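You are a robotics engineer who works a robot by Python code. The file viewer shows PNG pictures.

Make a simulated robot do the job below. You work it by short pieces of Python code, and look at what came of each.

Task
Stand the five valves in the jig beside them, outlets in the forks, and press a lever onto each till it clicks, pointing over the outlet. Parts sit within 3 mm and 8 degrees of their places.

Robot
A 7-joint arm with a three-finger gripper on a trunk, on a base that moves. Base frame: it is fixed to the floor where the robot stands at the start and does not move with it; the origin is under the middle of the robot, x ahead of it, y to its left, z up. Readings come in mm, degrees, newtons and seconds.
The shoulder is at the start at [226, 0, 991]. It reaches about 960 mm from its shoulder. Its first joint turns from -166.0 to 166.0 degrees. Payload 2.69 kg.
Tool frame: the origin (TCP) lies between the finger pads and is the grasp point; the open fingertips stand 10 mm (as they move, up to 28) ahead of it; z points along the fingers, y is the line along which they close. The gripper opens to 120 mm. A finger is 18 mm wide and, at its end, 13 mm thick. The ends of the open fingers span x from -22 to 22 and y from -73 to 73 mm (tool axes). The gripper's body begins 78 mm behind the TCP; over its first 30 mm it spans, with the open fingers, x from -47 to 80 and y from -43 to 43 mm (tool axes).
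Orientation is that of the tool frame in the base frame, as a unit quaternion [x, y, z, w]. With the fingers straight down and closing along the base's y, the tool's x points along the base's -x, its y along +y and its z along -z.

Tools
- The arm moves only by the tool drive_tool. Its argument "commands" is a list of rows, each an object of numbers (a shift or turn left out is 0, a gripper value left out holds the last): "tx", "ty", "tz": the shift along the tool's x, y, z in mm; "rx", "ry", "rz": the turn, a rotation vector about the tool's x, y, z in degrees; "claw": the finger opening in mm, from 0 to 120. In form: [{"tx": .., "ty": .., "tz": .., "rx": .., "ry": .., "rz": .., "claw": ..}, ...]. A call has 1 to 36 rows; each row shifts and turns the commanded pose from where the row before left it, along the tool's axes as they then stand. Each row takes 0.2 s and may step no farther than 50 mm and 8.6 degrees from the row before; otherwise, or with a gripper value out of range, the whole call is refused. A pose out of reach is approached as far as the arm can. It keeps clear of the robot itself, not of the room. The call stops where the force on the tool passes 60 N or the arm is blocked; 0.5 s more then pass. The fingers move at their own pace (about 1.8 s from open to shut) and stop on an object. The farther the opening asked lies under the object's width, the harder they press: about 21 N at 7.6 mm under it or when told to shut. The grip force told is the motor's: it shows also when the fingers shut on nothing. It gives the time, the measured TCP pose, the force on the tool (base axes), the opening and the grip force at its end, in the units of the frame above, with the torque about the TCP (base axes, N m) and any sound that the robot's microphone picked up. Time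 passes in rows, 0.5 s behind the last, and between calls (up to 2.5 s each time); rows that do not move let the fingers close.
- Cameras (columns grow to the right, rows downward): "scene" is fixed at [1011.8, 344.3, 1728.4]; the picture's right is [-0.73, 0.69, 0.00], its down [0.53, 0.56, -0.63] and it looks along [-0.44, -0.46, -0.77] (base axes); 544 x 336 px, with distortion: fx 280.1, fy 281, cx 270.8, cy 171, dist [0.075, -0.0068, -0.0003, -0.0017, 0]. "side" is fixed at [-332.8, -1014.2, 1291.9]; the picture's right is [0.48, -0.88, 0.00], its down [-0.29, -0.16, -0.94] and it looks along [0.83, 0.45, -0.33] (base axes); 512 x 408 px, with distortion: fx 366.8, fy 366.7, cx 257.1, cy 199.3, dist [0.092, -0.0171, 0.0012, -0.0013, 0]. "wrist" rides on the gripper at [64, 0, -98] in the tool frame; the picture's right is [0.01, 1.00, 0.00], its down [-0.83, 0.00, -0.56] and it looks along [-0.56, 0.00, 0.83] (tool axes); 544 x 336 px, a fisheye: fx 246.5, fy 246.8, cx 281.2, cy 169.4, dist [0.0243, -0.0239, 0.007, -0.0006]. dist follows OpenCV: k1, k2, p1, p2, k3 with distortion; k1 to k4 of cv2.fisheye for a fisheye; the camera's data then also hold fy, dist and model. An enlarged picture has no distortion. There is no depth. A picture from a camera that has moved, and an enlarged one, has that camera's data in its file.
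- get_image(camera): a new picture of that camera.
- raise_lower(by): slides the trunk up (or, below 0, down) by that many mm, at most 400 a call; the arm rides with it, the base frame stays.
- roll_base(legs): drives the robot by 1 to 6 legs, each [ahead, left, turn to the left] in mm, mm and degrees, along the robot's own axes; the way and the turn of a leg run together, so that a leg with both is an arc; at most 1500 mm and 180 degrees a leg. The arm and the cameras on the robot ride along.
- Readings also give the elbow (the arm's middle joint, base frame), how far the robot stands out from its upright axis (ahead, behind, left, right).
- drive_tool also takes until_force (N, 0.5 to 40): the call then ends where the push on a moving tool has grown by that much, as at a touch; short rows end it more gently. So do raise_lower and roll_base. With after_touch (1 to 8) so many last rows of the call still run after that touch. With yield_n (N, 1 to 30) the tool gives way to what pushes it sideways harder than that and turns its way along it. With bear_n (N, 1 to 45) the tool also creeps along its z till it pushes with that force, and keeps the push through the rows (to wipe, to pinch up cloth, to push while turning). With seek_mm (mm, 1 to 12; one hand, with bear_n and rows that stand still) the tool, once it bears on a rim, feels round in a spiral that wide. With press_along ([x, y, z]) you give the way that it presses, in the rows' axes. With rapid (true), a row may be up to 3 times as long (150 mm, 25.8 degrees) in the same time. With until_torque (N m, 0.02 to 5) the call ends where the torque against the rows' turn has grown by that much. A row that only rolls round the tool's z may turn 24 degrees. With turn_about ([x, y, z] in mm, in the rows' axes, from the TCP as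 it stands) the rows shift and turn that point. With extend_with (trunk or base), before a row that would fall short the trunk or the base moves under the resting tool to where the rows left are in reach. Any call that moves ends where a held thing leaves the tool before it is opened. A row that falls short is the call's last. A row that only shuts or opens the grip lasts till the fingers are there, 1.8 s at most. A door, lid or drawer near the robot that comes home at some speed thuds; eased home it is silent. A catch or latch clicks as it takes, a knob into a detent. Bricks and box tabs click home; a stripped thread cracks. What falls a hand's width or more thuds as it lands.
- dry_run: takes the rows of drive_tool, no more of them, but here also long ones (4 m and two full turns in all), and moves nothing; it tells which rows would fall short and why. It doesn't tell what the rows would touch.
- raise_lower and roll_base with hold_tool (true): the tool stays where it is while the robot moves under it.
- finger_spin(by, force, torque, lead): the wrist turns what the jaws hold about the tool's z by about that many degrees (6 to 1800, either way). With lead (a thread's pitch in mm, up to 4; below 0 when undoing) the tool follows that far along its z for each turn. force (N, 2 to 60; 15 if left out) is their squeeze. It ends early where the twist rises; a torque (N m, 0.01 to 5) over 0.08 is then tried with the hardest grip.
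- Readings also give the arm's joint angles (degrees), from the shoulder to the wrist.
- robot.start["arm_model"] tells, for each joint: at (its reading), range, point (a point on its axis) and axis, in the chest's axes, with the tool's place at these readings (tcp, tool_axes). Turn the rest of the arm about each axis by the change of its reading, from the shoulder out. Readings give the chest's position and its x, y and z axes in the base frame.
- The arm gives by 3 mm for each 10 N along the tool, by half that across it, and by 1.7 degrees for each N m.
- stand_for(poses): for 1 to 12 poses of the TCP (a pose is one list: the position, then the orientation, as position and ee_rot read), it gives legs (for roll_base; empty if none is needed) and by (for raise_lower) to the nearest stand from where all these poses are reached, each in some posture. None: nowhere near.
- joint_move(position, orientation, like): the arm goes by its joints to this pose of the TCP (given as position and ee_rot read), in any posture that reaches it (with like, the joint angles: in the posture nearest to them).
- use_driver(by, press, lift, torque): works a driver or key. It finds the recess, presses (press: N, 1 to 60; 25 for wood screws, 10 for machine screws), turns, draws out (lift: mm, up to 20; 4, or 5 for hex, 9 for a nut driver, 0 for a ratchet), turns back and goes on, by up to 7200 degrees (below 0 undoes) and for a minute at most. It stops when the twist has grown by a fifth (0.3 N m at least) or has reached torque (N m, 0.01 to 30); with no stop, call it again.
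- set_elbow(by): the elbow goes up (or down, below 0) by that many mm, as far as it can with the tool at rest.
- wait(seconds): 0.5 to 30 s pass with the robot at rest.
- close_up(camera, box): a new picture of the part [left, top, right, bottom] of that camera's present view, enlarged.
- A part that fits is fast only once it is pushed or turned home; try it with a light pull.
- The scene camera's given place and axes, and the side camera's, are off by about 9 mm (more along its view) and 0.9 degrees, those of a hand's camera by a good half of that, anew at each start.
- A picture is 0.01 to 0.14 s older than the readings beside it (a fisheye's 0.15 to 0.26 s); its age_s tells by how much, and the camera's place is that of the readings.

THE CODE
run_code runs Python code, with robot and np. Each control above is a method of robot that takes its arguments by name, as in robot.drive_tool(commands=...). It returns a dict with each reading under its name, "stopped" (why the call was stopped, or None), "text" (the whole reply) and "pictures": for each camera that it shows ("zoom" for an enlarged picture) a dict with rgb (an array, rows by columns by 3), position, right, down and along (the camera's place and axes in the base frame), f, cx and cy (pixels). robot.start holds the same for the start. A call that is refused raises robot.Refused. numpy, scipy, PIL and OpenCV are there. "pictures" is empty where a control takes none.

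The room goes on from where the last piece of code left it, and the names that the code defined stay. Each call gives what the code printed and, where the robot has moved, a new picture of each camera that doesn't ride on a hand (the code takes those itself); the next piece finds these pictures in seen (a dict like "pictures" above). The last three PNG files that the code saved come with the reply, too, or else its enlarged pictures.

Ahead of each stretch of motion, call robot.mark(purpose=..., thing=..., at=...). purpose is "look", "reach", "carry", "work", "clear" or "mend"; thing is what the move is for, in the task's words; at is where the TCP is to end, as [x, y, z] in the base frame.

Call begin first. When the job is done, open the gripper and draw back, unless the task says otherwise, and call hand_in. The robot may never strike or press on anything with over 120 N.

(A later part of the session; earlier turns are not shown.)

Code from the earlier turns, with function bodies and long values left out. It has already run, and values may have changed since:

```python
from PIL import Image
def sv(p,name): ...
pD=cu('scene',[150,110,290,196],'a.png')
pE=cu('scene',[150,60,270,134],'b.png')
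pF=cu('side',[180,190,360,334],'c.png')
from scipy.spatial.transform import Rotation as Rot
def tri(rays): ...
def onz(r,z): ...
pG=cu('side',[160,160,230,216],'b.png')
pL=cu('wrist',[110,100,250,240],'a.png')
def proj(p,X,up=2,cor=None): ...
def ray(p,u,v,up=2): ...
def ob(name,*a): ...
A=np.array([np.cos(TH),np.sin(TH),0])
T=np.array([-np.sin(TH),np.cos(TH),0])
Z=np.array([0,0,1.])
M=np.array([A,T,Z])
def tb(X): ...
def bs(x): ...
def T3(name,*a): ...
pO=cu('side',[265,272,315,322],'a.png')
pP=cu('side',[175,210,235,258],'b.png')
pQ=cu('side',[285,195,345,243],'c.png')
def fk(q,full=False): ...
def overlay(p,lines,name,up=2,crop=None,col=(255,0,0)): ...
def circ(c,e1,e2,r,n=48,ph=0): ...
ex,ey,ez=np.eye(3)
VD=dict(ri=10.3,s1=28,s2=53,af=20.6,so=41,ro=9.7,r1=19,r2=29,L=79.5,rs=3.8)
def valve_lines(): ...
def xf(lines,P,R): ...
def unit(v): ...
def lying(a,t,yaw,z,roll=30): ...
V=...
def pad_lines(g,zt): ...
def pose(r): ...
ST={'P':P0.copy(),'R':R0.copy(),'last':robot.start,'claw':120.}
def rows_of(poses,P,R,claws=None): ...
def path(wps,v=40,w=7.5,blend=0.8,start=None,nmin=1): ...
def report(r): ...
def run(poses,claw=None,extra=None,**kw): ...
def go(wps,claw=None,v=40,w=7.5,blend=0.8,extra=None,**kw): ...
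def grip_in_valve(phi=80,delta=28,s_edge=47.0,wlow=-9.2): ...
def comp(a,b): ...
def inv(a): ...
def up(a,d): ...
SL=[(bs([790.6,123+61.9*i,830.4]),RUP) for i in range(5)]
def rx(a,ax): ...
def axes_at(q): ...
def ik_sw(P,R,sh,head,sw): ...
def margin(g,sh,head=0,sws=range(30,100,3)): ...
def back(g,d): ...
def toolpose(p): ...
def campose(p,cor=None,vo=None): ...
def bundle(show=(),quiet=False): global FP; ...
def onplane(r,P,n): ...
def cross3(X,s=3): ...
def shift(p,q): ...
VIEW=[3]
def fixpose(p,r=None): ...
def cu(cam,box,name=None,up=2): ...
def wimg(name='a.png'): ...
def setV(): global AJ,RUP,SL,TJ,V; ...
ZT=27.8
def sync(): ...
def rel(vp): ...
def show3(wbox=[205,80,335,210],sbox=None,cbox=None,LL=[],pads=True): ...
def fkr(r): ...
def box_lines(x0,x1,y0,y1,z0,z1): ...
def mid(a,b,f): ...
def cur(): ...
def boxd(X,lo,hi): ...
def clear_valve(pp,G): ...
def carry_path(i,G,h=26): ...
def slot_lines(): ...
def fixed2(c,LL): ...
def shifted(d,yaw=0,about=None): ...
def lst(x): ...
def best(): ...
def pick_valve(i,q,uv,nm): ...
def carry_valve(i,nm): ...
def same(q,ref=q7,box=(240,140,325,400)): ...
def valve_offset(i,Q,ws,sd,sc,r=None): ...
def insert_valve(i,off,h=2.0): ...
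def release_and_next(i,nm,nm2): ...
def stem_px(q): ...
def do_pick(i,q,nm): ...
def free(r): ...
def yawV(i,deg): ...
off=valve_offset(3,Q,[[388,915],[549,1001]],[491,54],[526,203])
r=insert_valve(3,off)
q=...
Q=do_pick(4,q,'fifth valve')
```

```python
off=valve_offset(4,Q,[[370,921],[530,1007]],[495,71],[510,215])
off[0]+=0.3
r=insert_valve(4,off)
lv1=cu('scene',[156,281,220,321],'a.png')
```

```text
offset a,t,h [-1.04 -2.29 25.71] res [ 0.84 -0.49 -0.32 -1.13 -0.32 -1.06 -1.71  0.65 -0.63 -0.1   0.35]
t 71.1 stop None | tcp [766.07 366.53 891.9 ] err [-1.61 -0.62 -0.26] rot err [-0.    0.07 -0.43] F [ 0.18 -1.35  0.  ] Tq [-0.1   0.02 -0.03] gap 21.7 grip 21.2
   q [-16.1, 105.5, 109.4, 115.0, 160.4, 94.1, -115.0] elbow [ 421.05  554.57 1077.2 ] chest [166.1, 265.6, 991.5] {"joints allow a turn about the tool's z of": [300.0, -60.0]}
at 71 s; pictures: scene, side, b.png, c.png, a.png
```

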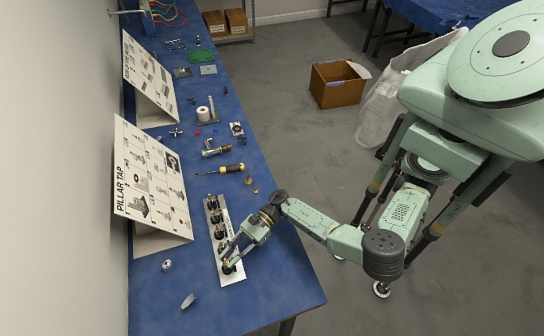

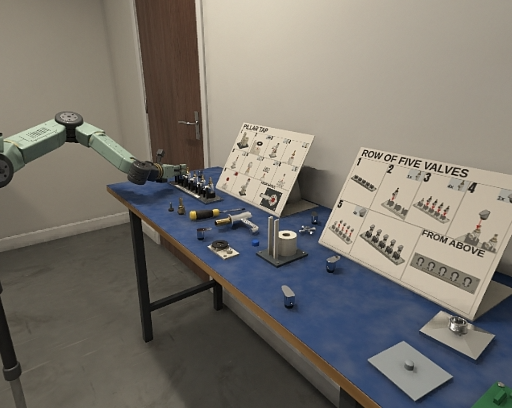

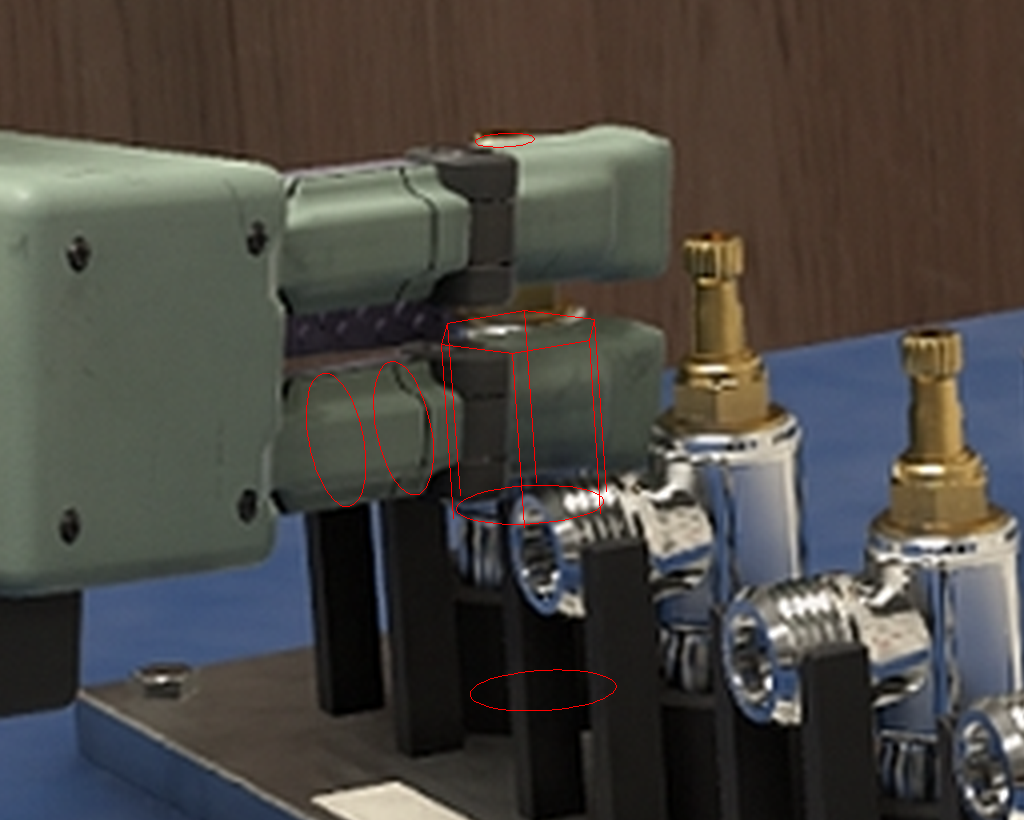

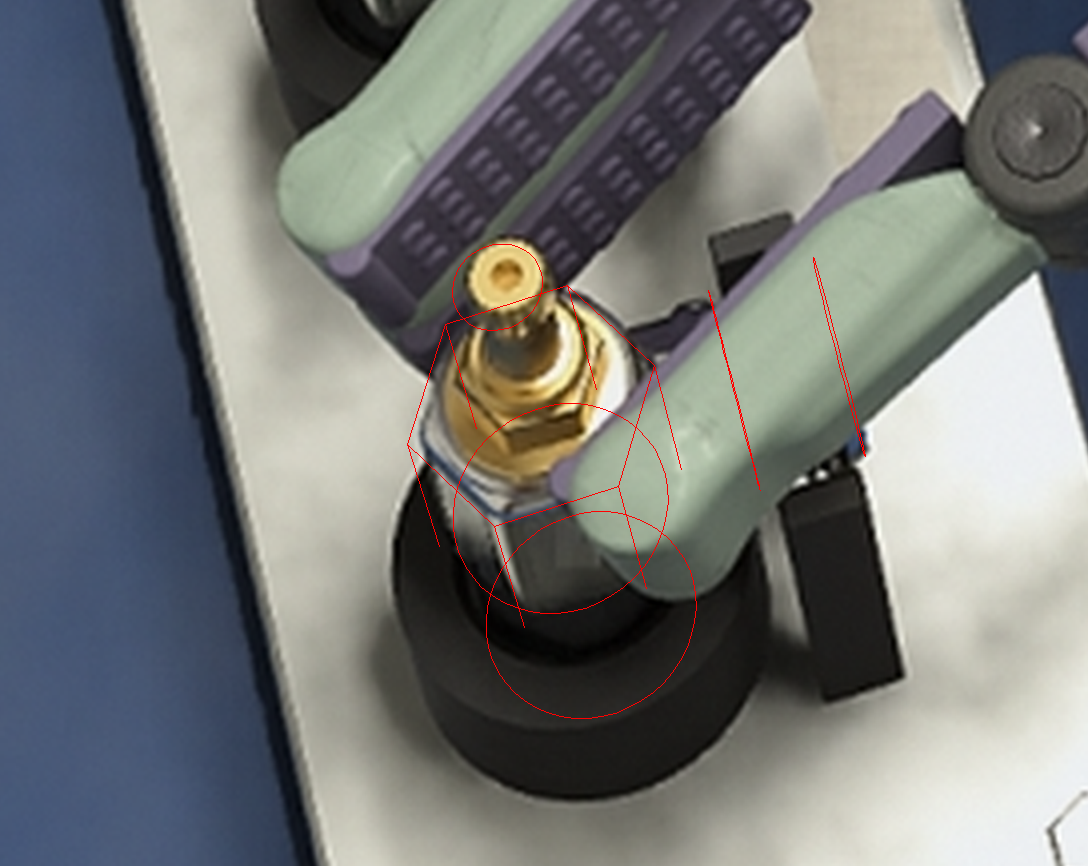

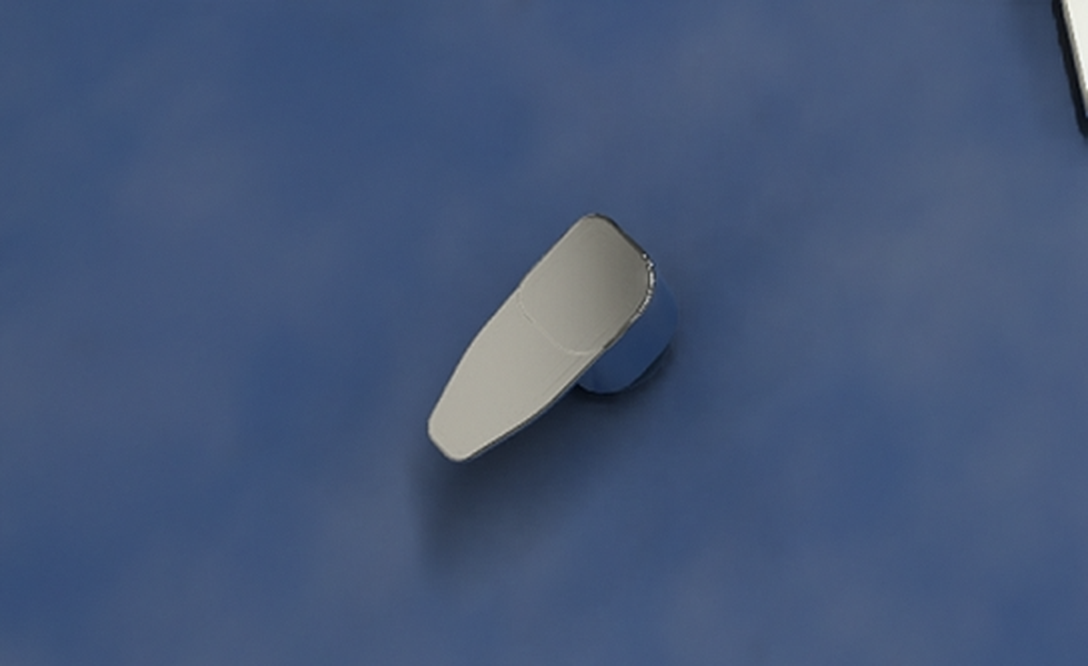

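```python
ZTAB=819.8; LH=31.0
tip=T3('tip',(lv1,440,448),(Q[0],579,107))
pts=[(429,427),(447,388),(475,340),(518,287),(552,247),(584,215),(595,212),(610,218),(643,250),(655,272),(652,295),(636,320),(602,354),(545,407),(500,438),(463,460),(450,459),(432,440)]
X=np.array([onz(ray(lv1,*p),ZTAB+LH) for p in pts])
bk=onz(ray(lv1,628,234),ZTAB+LH); tp=onz(ray(lv1,440,449),ZTAB+LH); e=unit(tp-bk); print(np.linalg.norm(tp-bk),np.degrees(np.arctan2(tb(e)[1],tb(e)[0])))
print(((X-bk)@np.array([e,np.cross(Z,e)]).T).T)
def lever_lines():
    h=np.array([[-10,0],[-10,4],[-9,7.2],[-6.5,9.2],[0,9.8],[10,9.8],[20,8.6],[27,6.3],[33,4],[34,2.5],[34,0]])
    o=np.r_[h,h[::-1]*[1,-1]]; b=np.r_[h[:5],h[:5][::-1]*[-1,1]]; b=np.r_[b,b[::-1]*[1,-1]]
    return [np.c_[o,np.full(len(o),LH)],np.c_[b,np.full(len(b),8.)],circ([0,0,0],ex,ey,8)]
def lev(a,t,yaw): return bs([a,t,ZTAB]),rx(yaw,Z)@M.T
c=tb(bk+10*e); LV=[lev(c[0],c[1],np.degrees(np.arctan2(tb(e)[1],tb(e)[0])))]
for nm,a,b in [('L2',[(pD,746,221),(pL,853,466)],[(pD,669,220),(pL,756,563)]),('L3',[(pD,88,206),(pQ,522,361)],[(pQ,483,279)]),('L4',[(pE,406,348),(pF,843,411)],[(pE,329,362),(pF,903,376)]),('L5',[(pE,682,238),(pO,533,407)],[(pE,672,282),(pO,412,220)])]:
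    f=lambda L: np.mean([onz(ray(*x),ZTAB+LH) for x in L],0) if len(L)==1 else tri([ray(*x) for x in L])[0]
    bk,tp=f(a),f(b); e=unit((tp-bk)*[1,1,0]); c=tb(bk+10*e); yaw=np.degrees(np.arctan2(tb(e)[1],tb(e)[0])); print(nm,c,yaw,np.linalg.norm(tp-bk)); LV.append(lev(c[0],c[1],yaw))
LL=sum([xf(lever_lines(),*l) for l in LV],[])
im=Image.new('RGB',(1500,1000))
for k,(p,i) in enumerate([(lv1,0),(pG,0),(pP,1),(pQ,2),(pF,3),(pO,4)]):
    up_=4 if p is pF or p is pG else 2
    u,v=proj(p,LV[i][0]+18*Z+8*LV[i][1][:,0],up_); im.paste(overlay(p,xf(lever_lines(),*LV[i]),None,up_,(u-250,v-250,u+250,v+250)),(500*(k%3),500*(k//3)))
im.save('a.png')
GL=(np.array([0,0,10+ZT]),np.array([[-1,0,0],[0,1,0],[0,0,-1.]]))
LS=[(s[0]+Z*62,s[1]) for s in SL]
GP=[comp(l,GL) for l in LV]+[up(comp(l,GL),120) for l in LV]+[up(comp(LS[i],GL),d) for i in (0,4) for d in (0,55)]
for z in (990,1035):
  for a in (340,370,400):
    print(z,a,[(t,int(min(margin(g,bs([a,t,z]),-24.5,range(20,100,3))[0] for g in GP))) for t in (-40,0,30,60,90)])
```

```text
tip [932.09 447.65 850.55] [0.4, 0.4]
43.94656660527179 34.72962754377839
[[42.65 36.48 28.2  17.68  9.49  2.36  0.85 -0.01  0.32  1.67  4.68  9.25 16.69 28.56 36.62 42.81 44.03 43.77]
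 [-4.16 -6.41 -8.4  -8.93 -9.11 -8.58 -7.4  -4.53  4.09  8.46 10.84 11.62 10.98  9.43  6.93  4.47  2.57 -2.18]]
L2 [ 579.62 -166.96  851.98] -20.664097602184786 44.76439278081292
L3 [ 934.   -287.12  850.66] 54.37976473218574 42.95743657799385
L4 [ 750.03 -523.27  849.96] 4.64895461945499 42.83126229770533
L5 [ 571.65 -571.37  850.59] 69.28003533659945 44.11470895872644
990 340 [(-40, -99), (0, -99), (30, -99), (60, -99), (90, -99)]
990 370 [(-40, -99), (0, 0), (30, 5), (60, -99), (90, -99)]
990 400 [(-40, -99), (0, -1), (30, 2), (60, 6), (90, -99)]
1035 340 [(-40, -99), (0, -99), (30, 7), (60, -99), (90, -99)]
1035 370 [(-40, -99), (0, 0), (30, 3), (60, 7), (90, -99)]
1035 400 [(-40, -7), (0, -3), (30, 0), (60, 3), (90, -99)]
at 71 s; pictures: a.png
```

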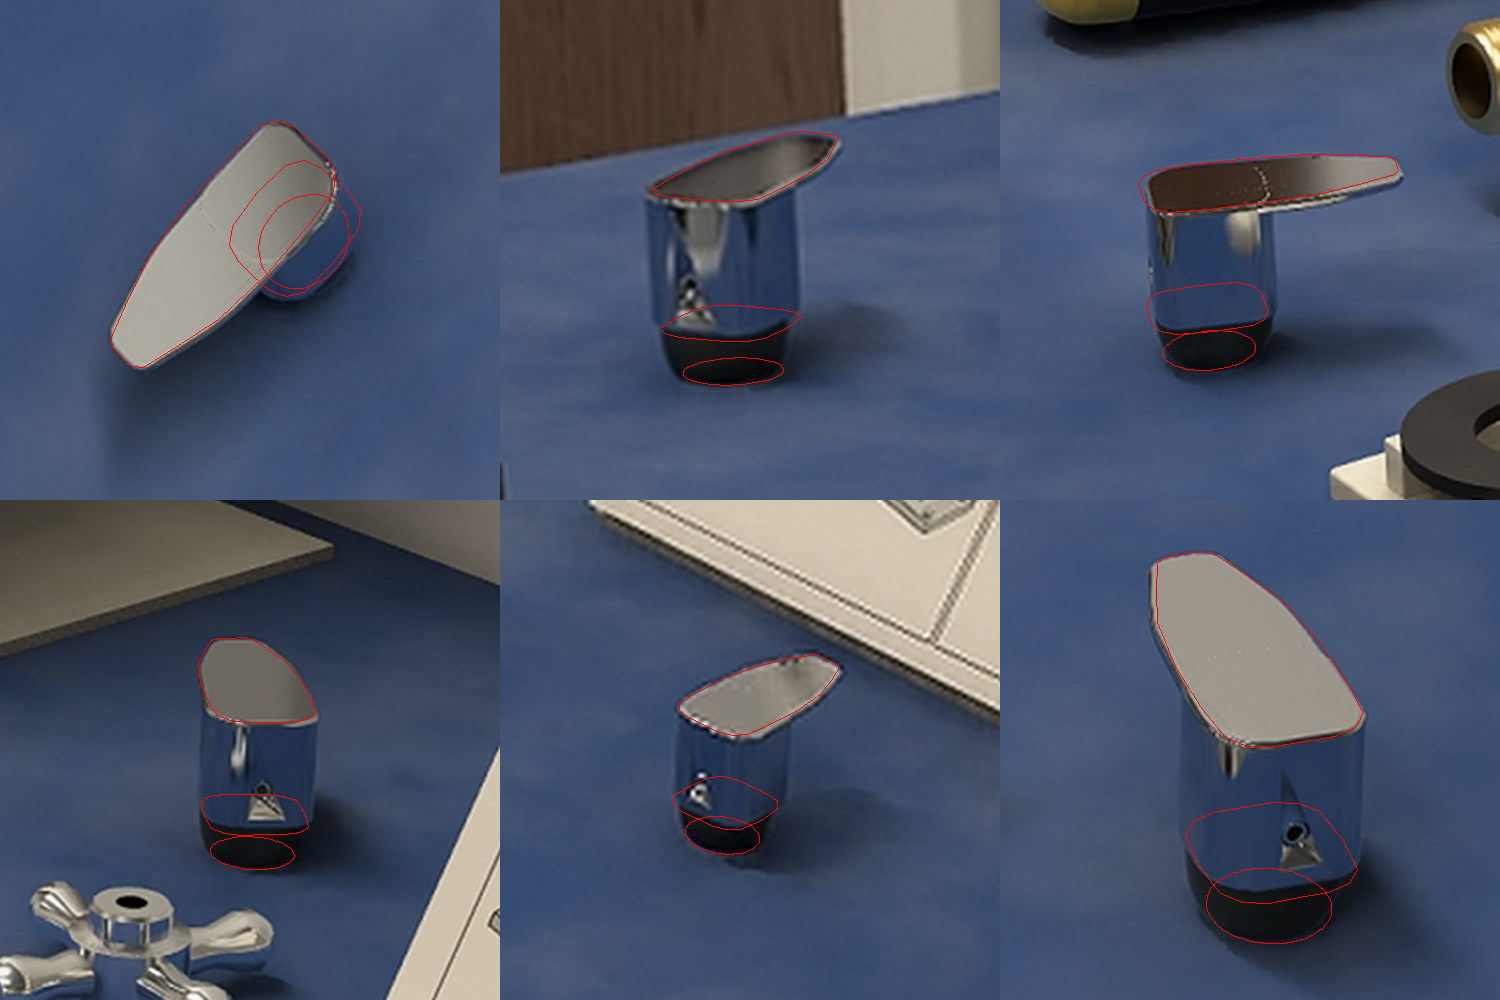

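```python
LV[0]=lev(*(tb(LV[0][0])[:2]+[-0.1,1.0]),33.0)
LV[1]=lev(*(tb(LV[1][0])[:2]+[0.7,-0.8]),-21)
GP=[comp(l,GL) for l in LV]+[up(comp(l,GL),70) for l in LV]+[up(comp(LS[i],GL),d) for i in (0,2,4) for d in (0,45)]
for sh in ([370,50,1035],[350,30,1035],[300,-80,1035],[300,330,1035]):
    print(sh)
    for g in GP:
        m,q=margin(g,bs(sh),-24.5,range(20,100,2)); print('  ',tb(g[0]).round(),int(m),None if q is None else q.round())
print(robot.stand_for(poses=[lst(g[0])+[float(x) for x in Rot.from_matrix(g[1]).as_quat()] for g in GP[:5]+GP[10:]])['text'])
```

```text
[370, 50, 1035]
   [904. 429. 858.] 19 [-66.  94.  87.  60.  87.  94. 152.]
   [ 580. -168.  858.] 6 [-27. 122.  89. 141.  68.  66.  92.]
   [ 934. -287.  858.] 27 [  2. 102. 101.  60.  74.  87.  66.]
   [ 750. -523.  858.] 27 [ 34. 102. 107.  46.  70.  87.  97.]
   [ 572. -571.  858.] 27 [ 42. 101. 100.  61.  75.  87.   9.]
   [904. 429. 928.] 17 [-64. 103.  90.  57.  79.  97. 154.]
   [ 580. -168.  928.] 9 [-31. 119.  75. 137.  59.  78.  95.]
   [ 934. -287.  928.] 22 [  3. 107.  99.  56.  71.  92.  68.]
   [ 750. -523.  928.] 22 [ 37. 107. 107.  41.  66.  92. 100.]
   [ 572. -571.  928.] 22 [ 43. 107.  99.  57.  71.  92.  11.]
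   [787. 128. 929.] 22 [-71. 107.  80. 116.  70.  91. -46.]
   [787. 128. 974.] 19 [-71. 110.  76. 113.  66.  94. -45.]
   [786. 252. 929.] 22 [-82. 107.  83. 108.  72.  91. -27.]
   [786. 252. 974.] 19 [-82. 110.  79. 105.  68.  95. -26.]
   [786. 376. 929.] 22 [-87. 107.  87.  94.  73.  92.  -8.]
   [786. 376. 974.] 19 [-86. 110.  83.  91.  70.  96.  -7.]
[350, 30, 1035]
   [904. 429. 858.] 13 [-60.  94.  86.  48.  90.  95. 158.]
   [ 580. -168.  858.] 6 [-33. 122.  89. 141.  68.  66.  98.]
   [ 934. -287.  858.] 28 [  1. 102. 102.  57.  74.  87.  70.]
   [ 750. -523.  858.] 27 [ 31. 102. 105.  49.  72.  87.  98.]
   [ 572. -571.  858.] 28 [ 37. 102.  99.  66.  75.  87.   9.]
   [904. 429. 928.] 11 [-58.  98.  82.  43.  90. 101. 161.]
   [ 580. -168.  928.] 9 [-37. 119.  75. 137.  59.  78. 100.]
   [ 934. -287.  928.] 22 [  2. 108. 101.  53.  69.  92.  72.]
   [ 750. -523.  928.] 22 [ 33. 107. 105.  44.  68.  93. 101.]
   [ 572. -571.  928.] 22 [ 38. 107.  96.  62.  72.  93.  11.]
   [787. 128. 929.] 22 [-71. 107.  82. 111.  71.  91. -42.]
   [787. 128. 974.] 19 [-71. 110.  78. 108.  67.  95. -41.]
   [786. 252. 929.] 23 [-80. 107.  84. 102.  72.  92. -23.]
   [786. 252. 974.] 19 [-80. 110.  81.  99.  69.  95. -22.]
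   [786. 376. 929.] 22 [-83. 108.  89.  87.  72.  91.  -4.]
   [786. 376. 974.] 19 [-83. 111.  87.  84.  70.  95.  -3.]
[300, -80, 1035]
   [904. 429. 858.] -99 None
   [ 580. -168.  858.] 4 [-57. 122.  88. 142.  68.  66. 120.]
   [ 934. -287.  858.] 27 [ -9. 102. 102.  56.  74.  87.  81.]
   [ 750. -523.  858.] 27 [ 11. 102.  99.  69.  75.  87.  98.]
   [ 572. -571.  858.] 27 [ 17. 101.  93.  89.  79.  87.   6.]
   [904. 429. 928.] -99 None
   [ 580. -168.  928.] 8 [-62. 121.  74. 139.  58.  76. 124.]
   [ 934. -287.  928.] 22 [ -8. 108. 102.  52.  69.  92.  83.]
   [ 750. -523.  928.] 22 [ 11. 107.  96.  65.  72.  92.  99.]
   [ 572. -571.  928.] 22 [ 17. 108.  90.  86.  73.  91.   8.]
   [787. 128. 929.] 22 [-72. 107.  87.  94.  73.  92. -23.]
   [787. 128. 974.] 19 [-71. 110.  84.  91.  70.  96. -22.]
   [786. 252. 929.] 22 [-75. 107.  91.  78.  73.  92.  -4.]
   [786. 252. 974.] 19 [-74. 110.  89.  75.  71.  96.  -3.]
   [786. 376. 929.] 22 [-69. 108. 102.  52.  69.  92.  19.]
   [786. 376. 974.] 18 [-67. 111. 103.  47.  66.  96.  21.]
[300, 330, 1035]
   [904. 429. 858.] 27 [-47. 102.  96.  75.  77.  87. 120.]
   [ 580. -168.  858.] 27 [ 18. 102.  95.  86.  77.  86.  98.]
   [ 934. -287.  858.] -99 None
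   [ 750. -523.  858.] -99 None
   [ 572. -571.  858.] -99 None
   [904. 429. 928.] 22 [-46. 107.  93.  71.  73.  93. 121.]
   [ 580. -168.  928.] 22 [ 18. 107.  90.  83.  73.  92. 100.]
   [ 934. -287.  928.] -99 None
   [ 750. -523.  928.] -99 None
   [ 572. -571.  928.] -99 None
   [787. 128. 929.] 22 [-26. 107.  86.  94.  73.  92. -69.]
   [787. 128. 974.] 19 [-26. 110.  83.  91.  70.  96. -68.]
   [786. 252. 929.] 23 [-44. 107.  85. 102.  72.  92. -59.]
   [786. 252. 974.] 19 [-43. 110.  81.  99.  69.  95. -58.]
   [786. 376. 929.] 23 [-59. 107.  84. 103.  72.  92. -45.]
   [786. 376. 974.] 19 [-58. 110.  81. 100.  69.  95. -44.]
legs: [[225.0, -375.0, 0.0], [0.0, 0.0, -15.0]]
by: -100.0
at 71 s; pictures: scene, side
```

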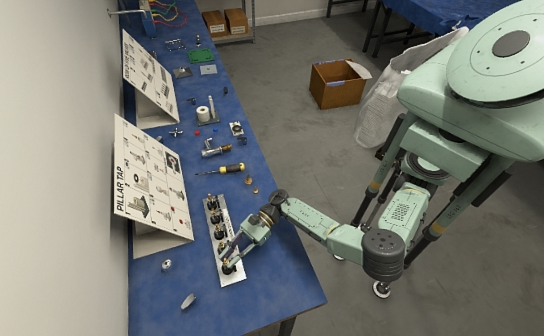

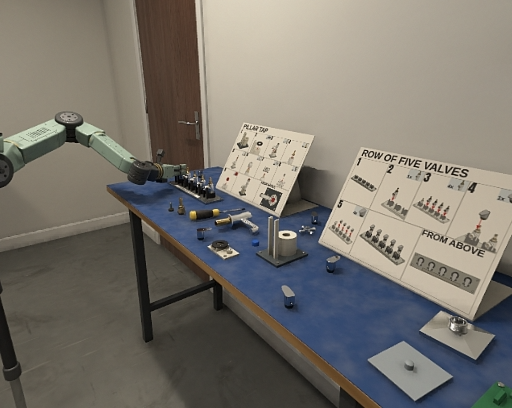

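```python
a=cur()
robot.mark(purpose='clear',thing='fifth valve',at=lst(up(a,55)[0]))
r=run([],extra=[{'claw':26.5}])
g=comp(LV[0],GL); robot.mark(purpose='reach',thing='first lever',at=lst(g[0]))
RV=np.array([A,-T,-Z]).T
def RY(yaw,pitch=0): return rx(yaw,Z)@rx(-pitch,T)@RV
print(np.degrees(Rot.from_matrix(RY(29,80)@a[1].T).as_rotvec()),np.degrees(Rot.from_matrix(RY(-147)@g[1].T).as_rotvec()))
b=back(up(a,58),10); end=g[0]-170*A+100*Z
wp=[up(a,30),b]+[(b[0]*(1-f)+end*f+12*Z*np.sin(np.pi*f),RY(29-176*f**1.3,80*(1-min(1,f*1.4)))) for f in np.linspace(0,1,9)[1:]]
pp=path(wp,v=[18,25]+[35]*8,w=8.3,blend=0.7)
d=robot.dry_run(commands=rows_of(pp,*cur()))['text']; print(len(pp),d); assert 'every row' in d
r=run(pp,claw=[26.5]*5+[44]*(len(pp)-5))
def roll(dv):
    hd=ST['last']['robot x, y, heading'][2]; v=rx(-hd,Z)@dv; c0=np.array(ST['last']['chest position'])
    r=robot.roll_base(legs=[[float(v[0]),float(v[1]),0]])
    ST['P']=ST['P']+(np.array(r['chest position'])-c0)*[1,1,0]; report(r); return r
r=roll(170*A)
```

```text
t 71.6 stop None | tcp [765.99 366.93 892.  ] err [-1.68 -0.22 -0.16] rot err [-0.14  0.18 -0.34] F [-0.44 -0.97  1.2 ] Tq [-0.   -0.02  0.03] gap 26.8 grip 0.0
   q [-16.2, 105.4, 109.4, 115.0, 160.4, 94.1, -115.0] elbow [ 421.05  554.57 1077.2 ] chest [166.0, 265.7, 991.5] {'mean force': [0.26, 0.04, -0.62], "joints allow a turn about the tool's z of": [300.0, -60.0]}
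[ 0.    0.   -0.05] [0. 0. 0.]
30 every row is in reach
t 77.9 stop None | tcp [731.2  428.66 958.1 ] err [-3.1  -0.61  0.5 ] rot err [ 0.17 -0.3  -0.07] F [ 0.55 -0.96  0.  ] Tq [-0.01  0.02 -0.01] gap 44.1 grip 0.1
   q [-18.3, 106.9, 81.7, 67.8, 77.3, 103.6, 119.3] elbow [ 407.76  559.83 1100.9 ] chest [166.0, 265.7, 991.2] {"joints allow a turn about the tool's z of": [50.0, -300.0]}
t 79.6 stop None | tcp [901.65 424.72 957.2 ] err [-1.96 -5.03 -0.4 ] rot err [ 0.26  0.01 -0.54] F [0.03 0.89 0.2 ] Tq [-0.02  0.02  0.03] gap 44.1 grip 0.0
   q [-18.1, 107.0, 81.8, 67.4, 77.3, 103.9, 119.6] elbow [ 578.54  557.8  1100.2 ] chest [320.2, 195.8, 989.5] {}
at 80 s; pictures: scene, side
```

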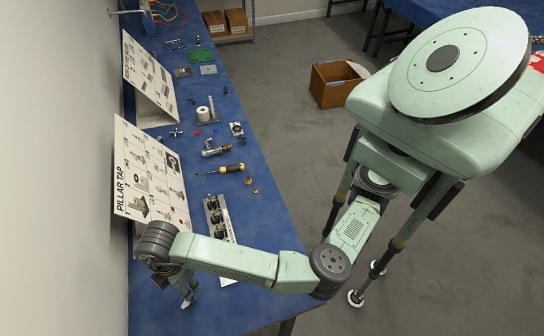

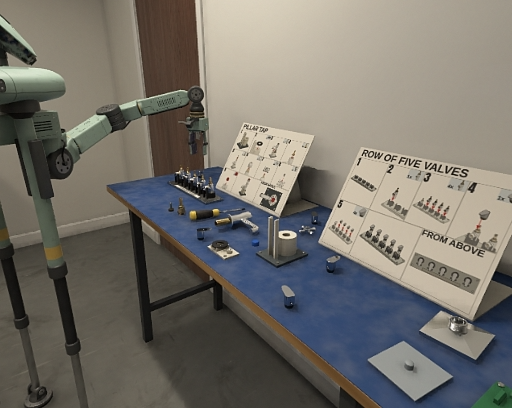

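```python
ST['P'],ST['R']=best()
r=go([up(g,33)],v=25,blend=0.6,extra=[{'tx':0},{'tx':0}]); VIEW[0]+=1
WB=[205,80,335,210]
qL=cu('wrist',WB); overlay(qL,xf(lever_lines(),*LV[0]),'a.png')
fixed2(LV[0][0]+30*Z,xf(lever_lines(),*LV[0])+[(L,(0,255,0)) for L in xf(pad_lines(44,ZT),*pose(r))])
print(tb(best()[0]))
```

```text
t 81.1 stop None | tcp [904.32 428.25 891.9 ] err [ 0.02 -1.01  1.3 ] rot err [ 0.41 -0.04 -0.07] F [-0.08  0.41  0.  ] Tq [-0.02 -0.01 -0.02] gap 44.1 grip 0.1
   q [-20.0, 101.9, 84.9, 72.4, 80.3, 98.6, 117.6] elbow [ 579.31  569.59 1067.5 ] chest [320.4, 195.6, 989.6] {'mean force': [0.1, 0.28, -0.16], "joints allow a turn about the tool's z of": [50.0, -300.0]}
[904.19 428.2  890.91]
at 81 s; pictures: scene, side, a.png, b.png, c.png
```

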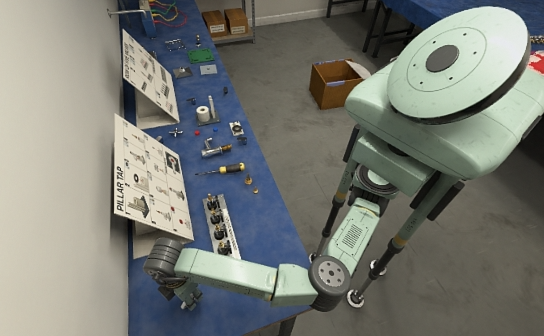

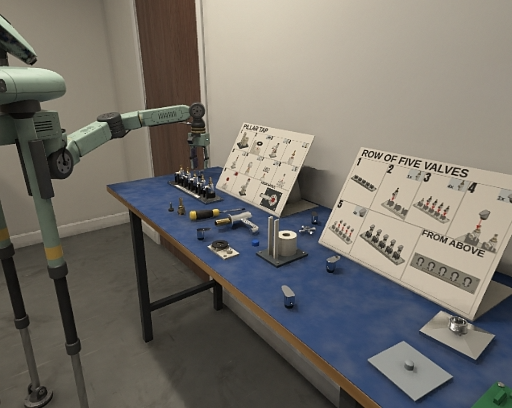

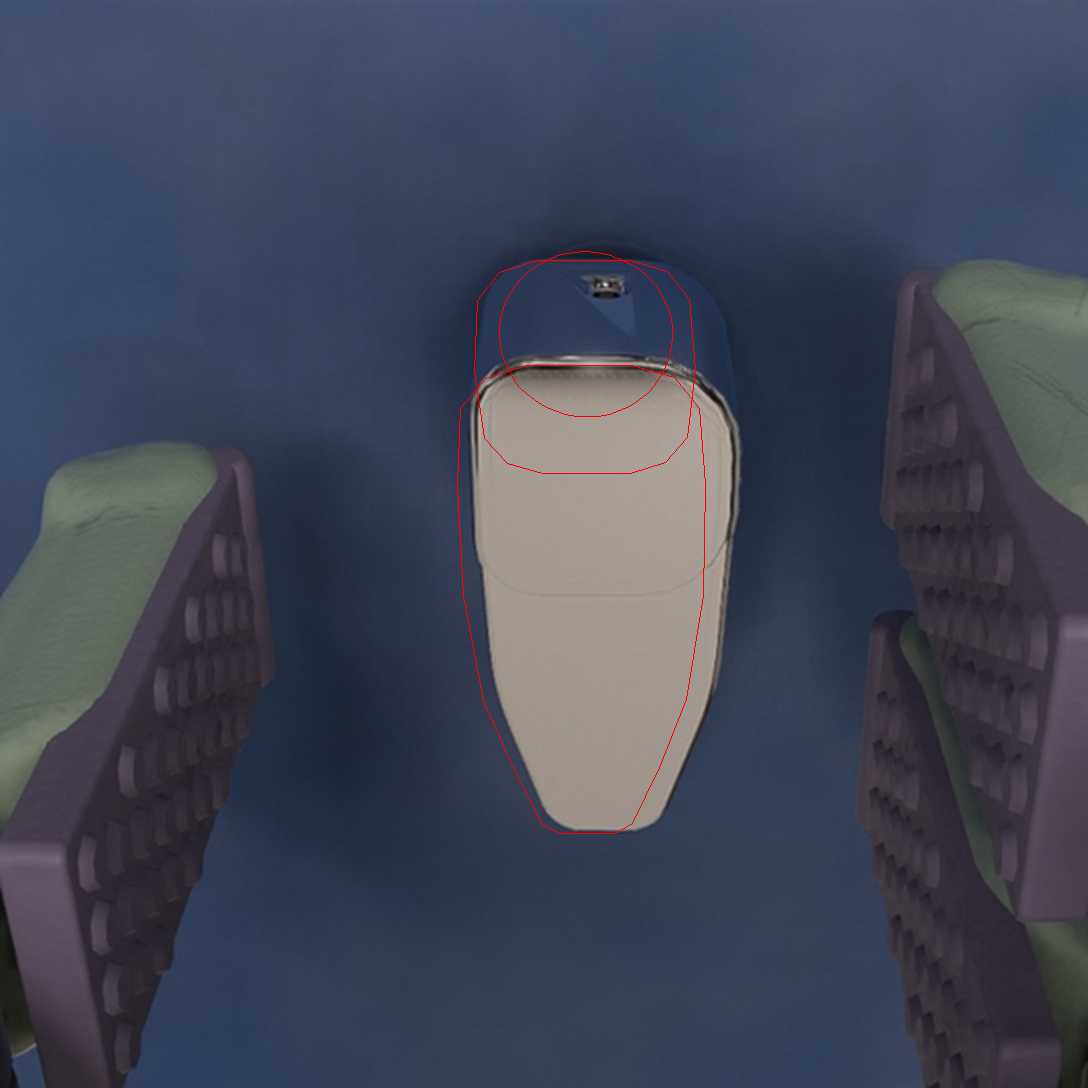

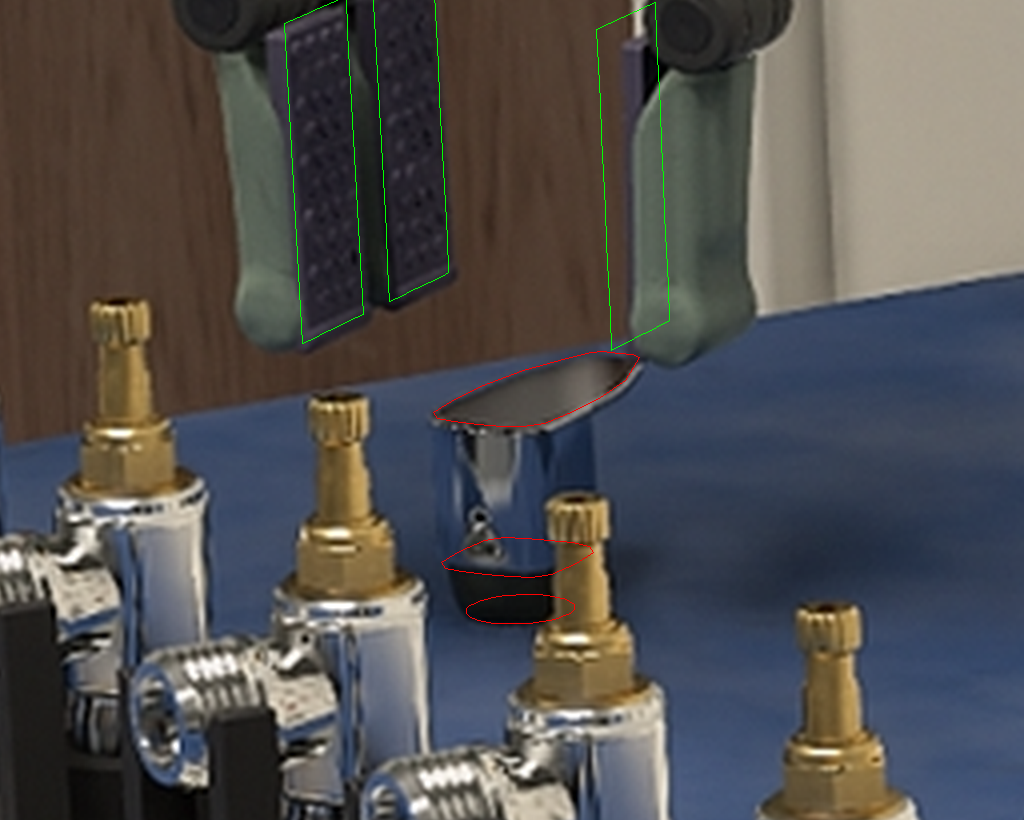

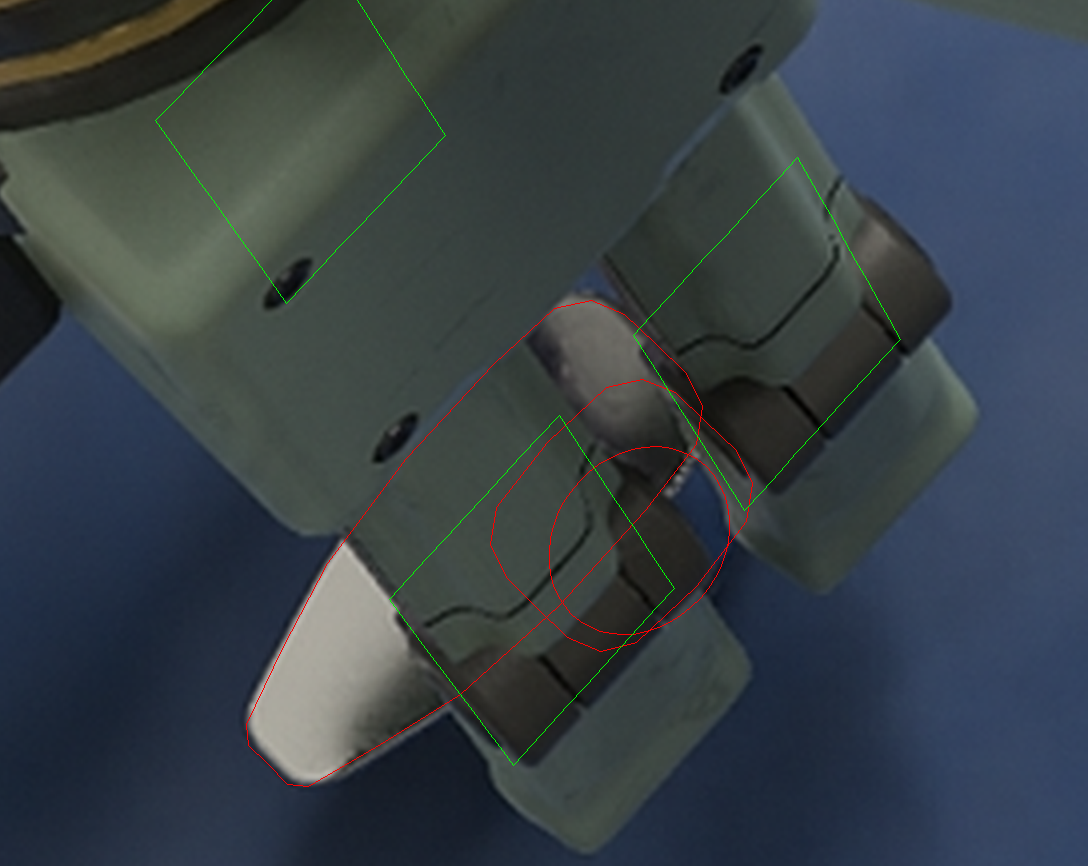

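```python
def lever_seen(q,bk,fr,lf,rt,tp):
    P,R=toolpose(q); dz=P[2]-(best()[0][2]+ST['P'][2])/2
    B,F,L_,R_,Tp=[onz(ray(q,*x),ZTAB+LH+dz) for x in (bk,fr,lf,rt,tp)]
    m=(L_+R_)/2; e=unit(Tp-m); c=m+e*(((B+F)/2-m)@e)
    print('len',(F-B)@e,'width',np.linalg.norm(L_-R_),'tip',(Tp-c)@e,'centre',tb(c),'yaw',np.degrees(np.arctan2(tb(e)[1],tb(e)[0])))
    ST['P']=P-dz*Z; ST['R']=R
    return np.r_[c[:2],ZTAB],np.array([e,np.cross(Z,e),Z]).T
l=lever_seen(qL,(603,354),(603,595),(470,450),(741,450),(604,830))
def grip_lever(l):
    g=comp(l,GL)
    r=run(path([g],v=14,blend=0.6),extra=[{'tx':0},{'claw':0}]); VIEW[0]+=1
    q=cu('wrist',[205,90,335,260]); overlay(q,xf(lever_lines(),*comp(toolpose(q),inv(GL))),'a.png'); return r,q
def lever_lines():
    h=np.array([[-10.4,0],[-10.3,4],[-9.2,7.6],[-6.5,10],[0,10.7],[10,9.9],[20,8.9],[27,6.8],[32.5,4.4],[33.8,2.5],[33.8,0]])
    o=np.r_[h,h[::-1]*[1,-1]]; b=np.r_[h[:5],h[:5][::-1]*[-1,1]]; b=np.r_[b,b[::-1]*[1,-1]]
    return [np.c_[o,np.full(len(o),LH)],np.c_[b,np.full(len(b),9.)],circ([0,0,0],ex,ey,8)]
r,qH=grip_lever(l)
fixed2(LV[0][0]+30*Z,xf(lever_lines(),*LV[0]));
```

```text
len 20.639934701421108 width 20.941714345850105 tip 33.88195665823555 centre [902.38 430.26 851.95] yaw 32.29401507384859
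t 83.3 stop None | tcp [902.49 429.61 857.  ] err [ 0.11 -0.66 -0.6 ] rot err [-0.25 -0.26  0.17] F [-0.01 -0.22  0.2 ] Tq [-0.01 -0.    0.02] gap 21.2 grip 20.7
   q [-21.5, 99.3, 86.3, 75.1, 81.9, 95.6, 117.4] elbow [ 579.1   579.93 1055.3 ] chest [320.5, 195.6, 989.5] {'mean force': [0.02, 0.22, 0.04], "joints allow a turn about the tool's z of": [50.0, -300.0]}
at 83 s; pictures: scene, side, a.png, b.png, c.png
```

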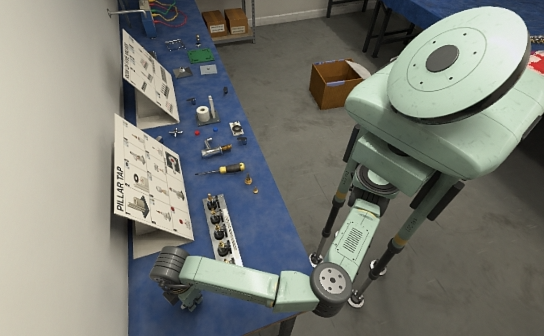

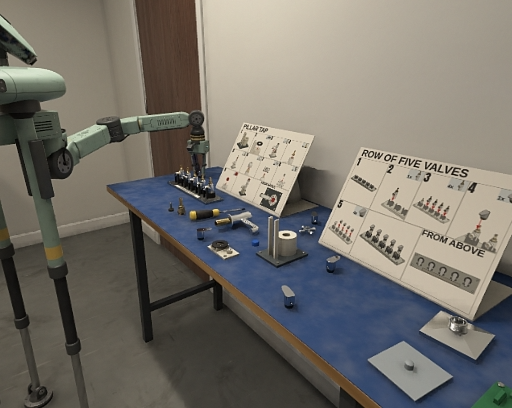

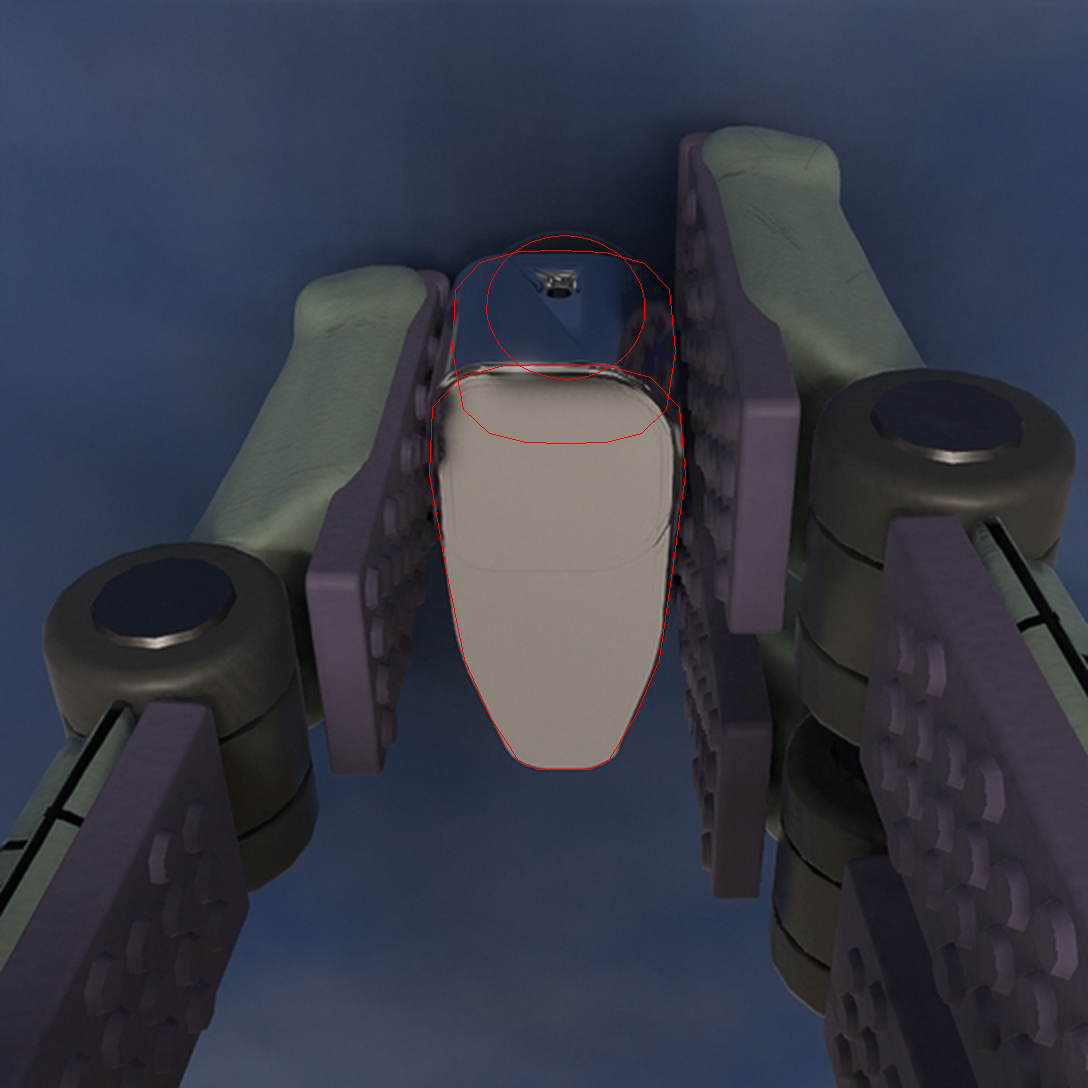

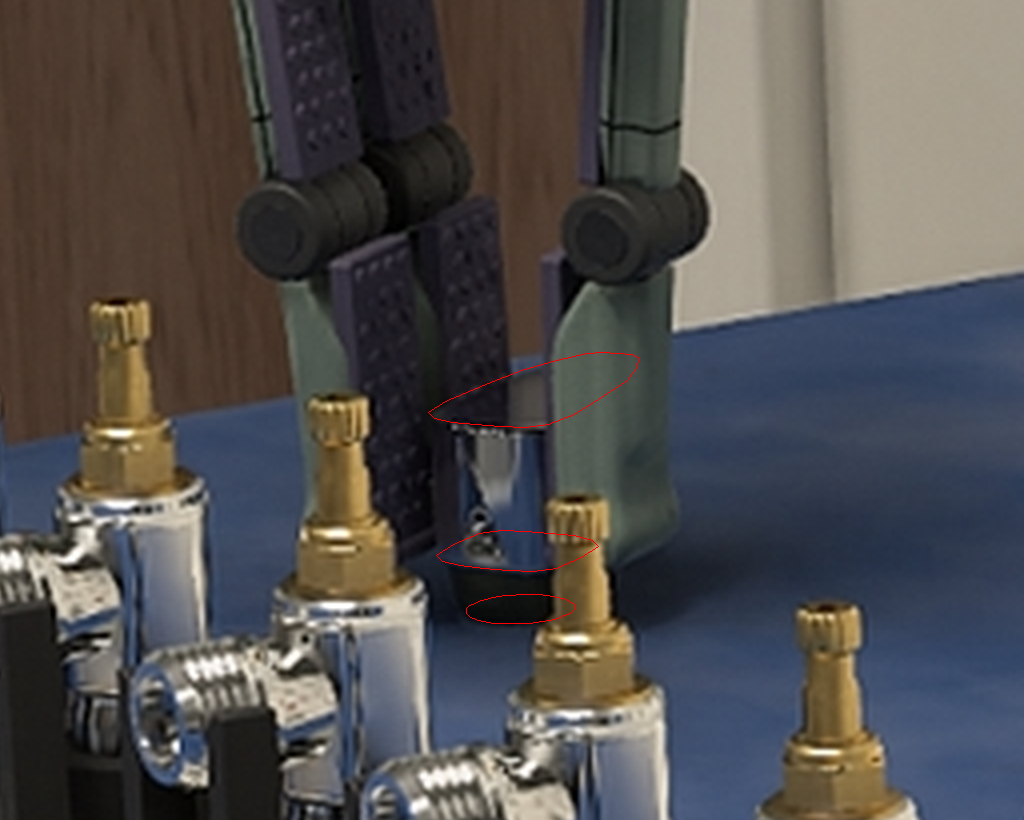

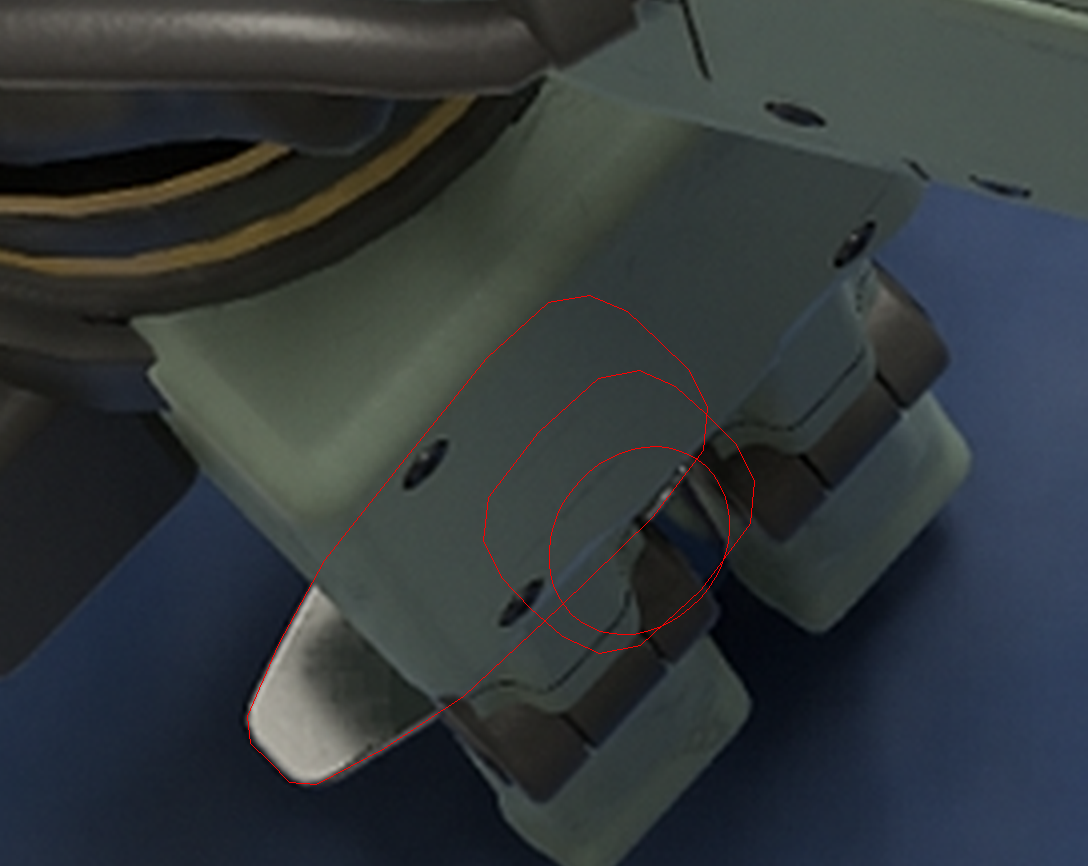

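```python
ZS=908.5
def over(i,h): return comp((np.r_[SL[i][0][:2],ZS+h],SL[i][1]),GL)
def yaw_of(R):
    x=tb(R[:,0]); y=np.degrees(np.arctan2(x[1],x[0])); return y-360 if y>60 else y
def look_stem(i):
    r=ST['last']; lp=comp(pose(r),inv(GL)); top=np.r_[SL[i][0][:2],ZS]
    q=cu('wrist',[225,95,315,185]); overlay(q,xf(lever_lines(),*comp(toolpose(q),inv(GL)))+[circ(top,ex,ey,3.7)],'a.png')
    b,c=fixed2(top+12*Z,xf(lever_lines(),*lp)+[circ(top,ex,ey,3.7)])
    print('reading',tb(lp[0]-top),'best',tb(comp(best(),inv(GL))[0]-top))
    return q,b,c
def carry_lever(i,nm,via=(),lift=60):
    robot.mark(purpose='carry',thing=nm,at=lst(over(i,0)[0]))
    a=cur(); e=over(i,26); y0=yaw_of(a[1]); y1=yaw_of(e[1])
    pts=[a[0]+lift*Z]+[bs(v) for v in via]+[e[0]+8*Z]
    s=np.r_[0,np.cumsum(np.linalg.norm(np.diff(pts,axis=0),axis=1))]; s/=s[-1]
    wp=[(pts[0],a[1])]
    for f in np.unique(np.r_[s[1:],np.linspace(0,1,5)[1:-1]]):
        wp.append((np.array([np.interp(f,s,np.array(pts)[:,k]) for k in range(3)]),RY(y0+(y1-y0)*f)))
    wp.append(e)
    pp=path(wp,v=[25]+[42]*(len(wp)-2)+[12],w=8.3,blend=0.8)
    d=robot.dry_run(commands=rows_of(pp,*cur()))['text']; print(len(pp),d); assert 'every row' in d
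    r=run(pp,extra=[{'tx':0},{'tx':0}]); VIEW[0]+=1
    return look_stem(i)
Q=carry_lever(4,'first lever',via=[(860,410,975)],lift=25)
```

```text
22 every row is in reach
t 88.2 stop None | tcp [786.13 375.8  974.1 ] err [-0.22  0.17  1.8 ] rot err [-0.22 -0.05 -0.09] F [-0.49  0.11 -0.8 ] Tq [ 0.02 -0.05 -0.05] gap 21.2 grip 20.4
   q [-31.6, 112.3, 76.7, 96.4, 65.8, 99.4, -45.3] elbow [ 513.87  607.2  1136.  ] chest [320.4, 195.6, 989.2] {'mean force': [0.26, -0.35, -0.36], "joints allow a turn about the tool's z of": [220.0, -130.0]}
reading [-0.18  0.02 27.8 ] best [ 0.03 -0.09 27.29]
at 88 s; pictures: scene, side, a.png, b.png, c.png
```

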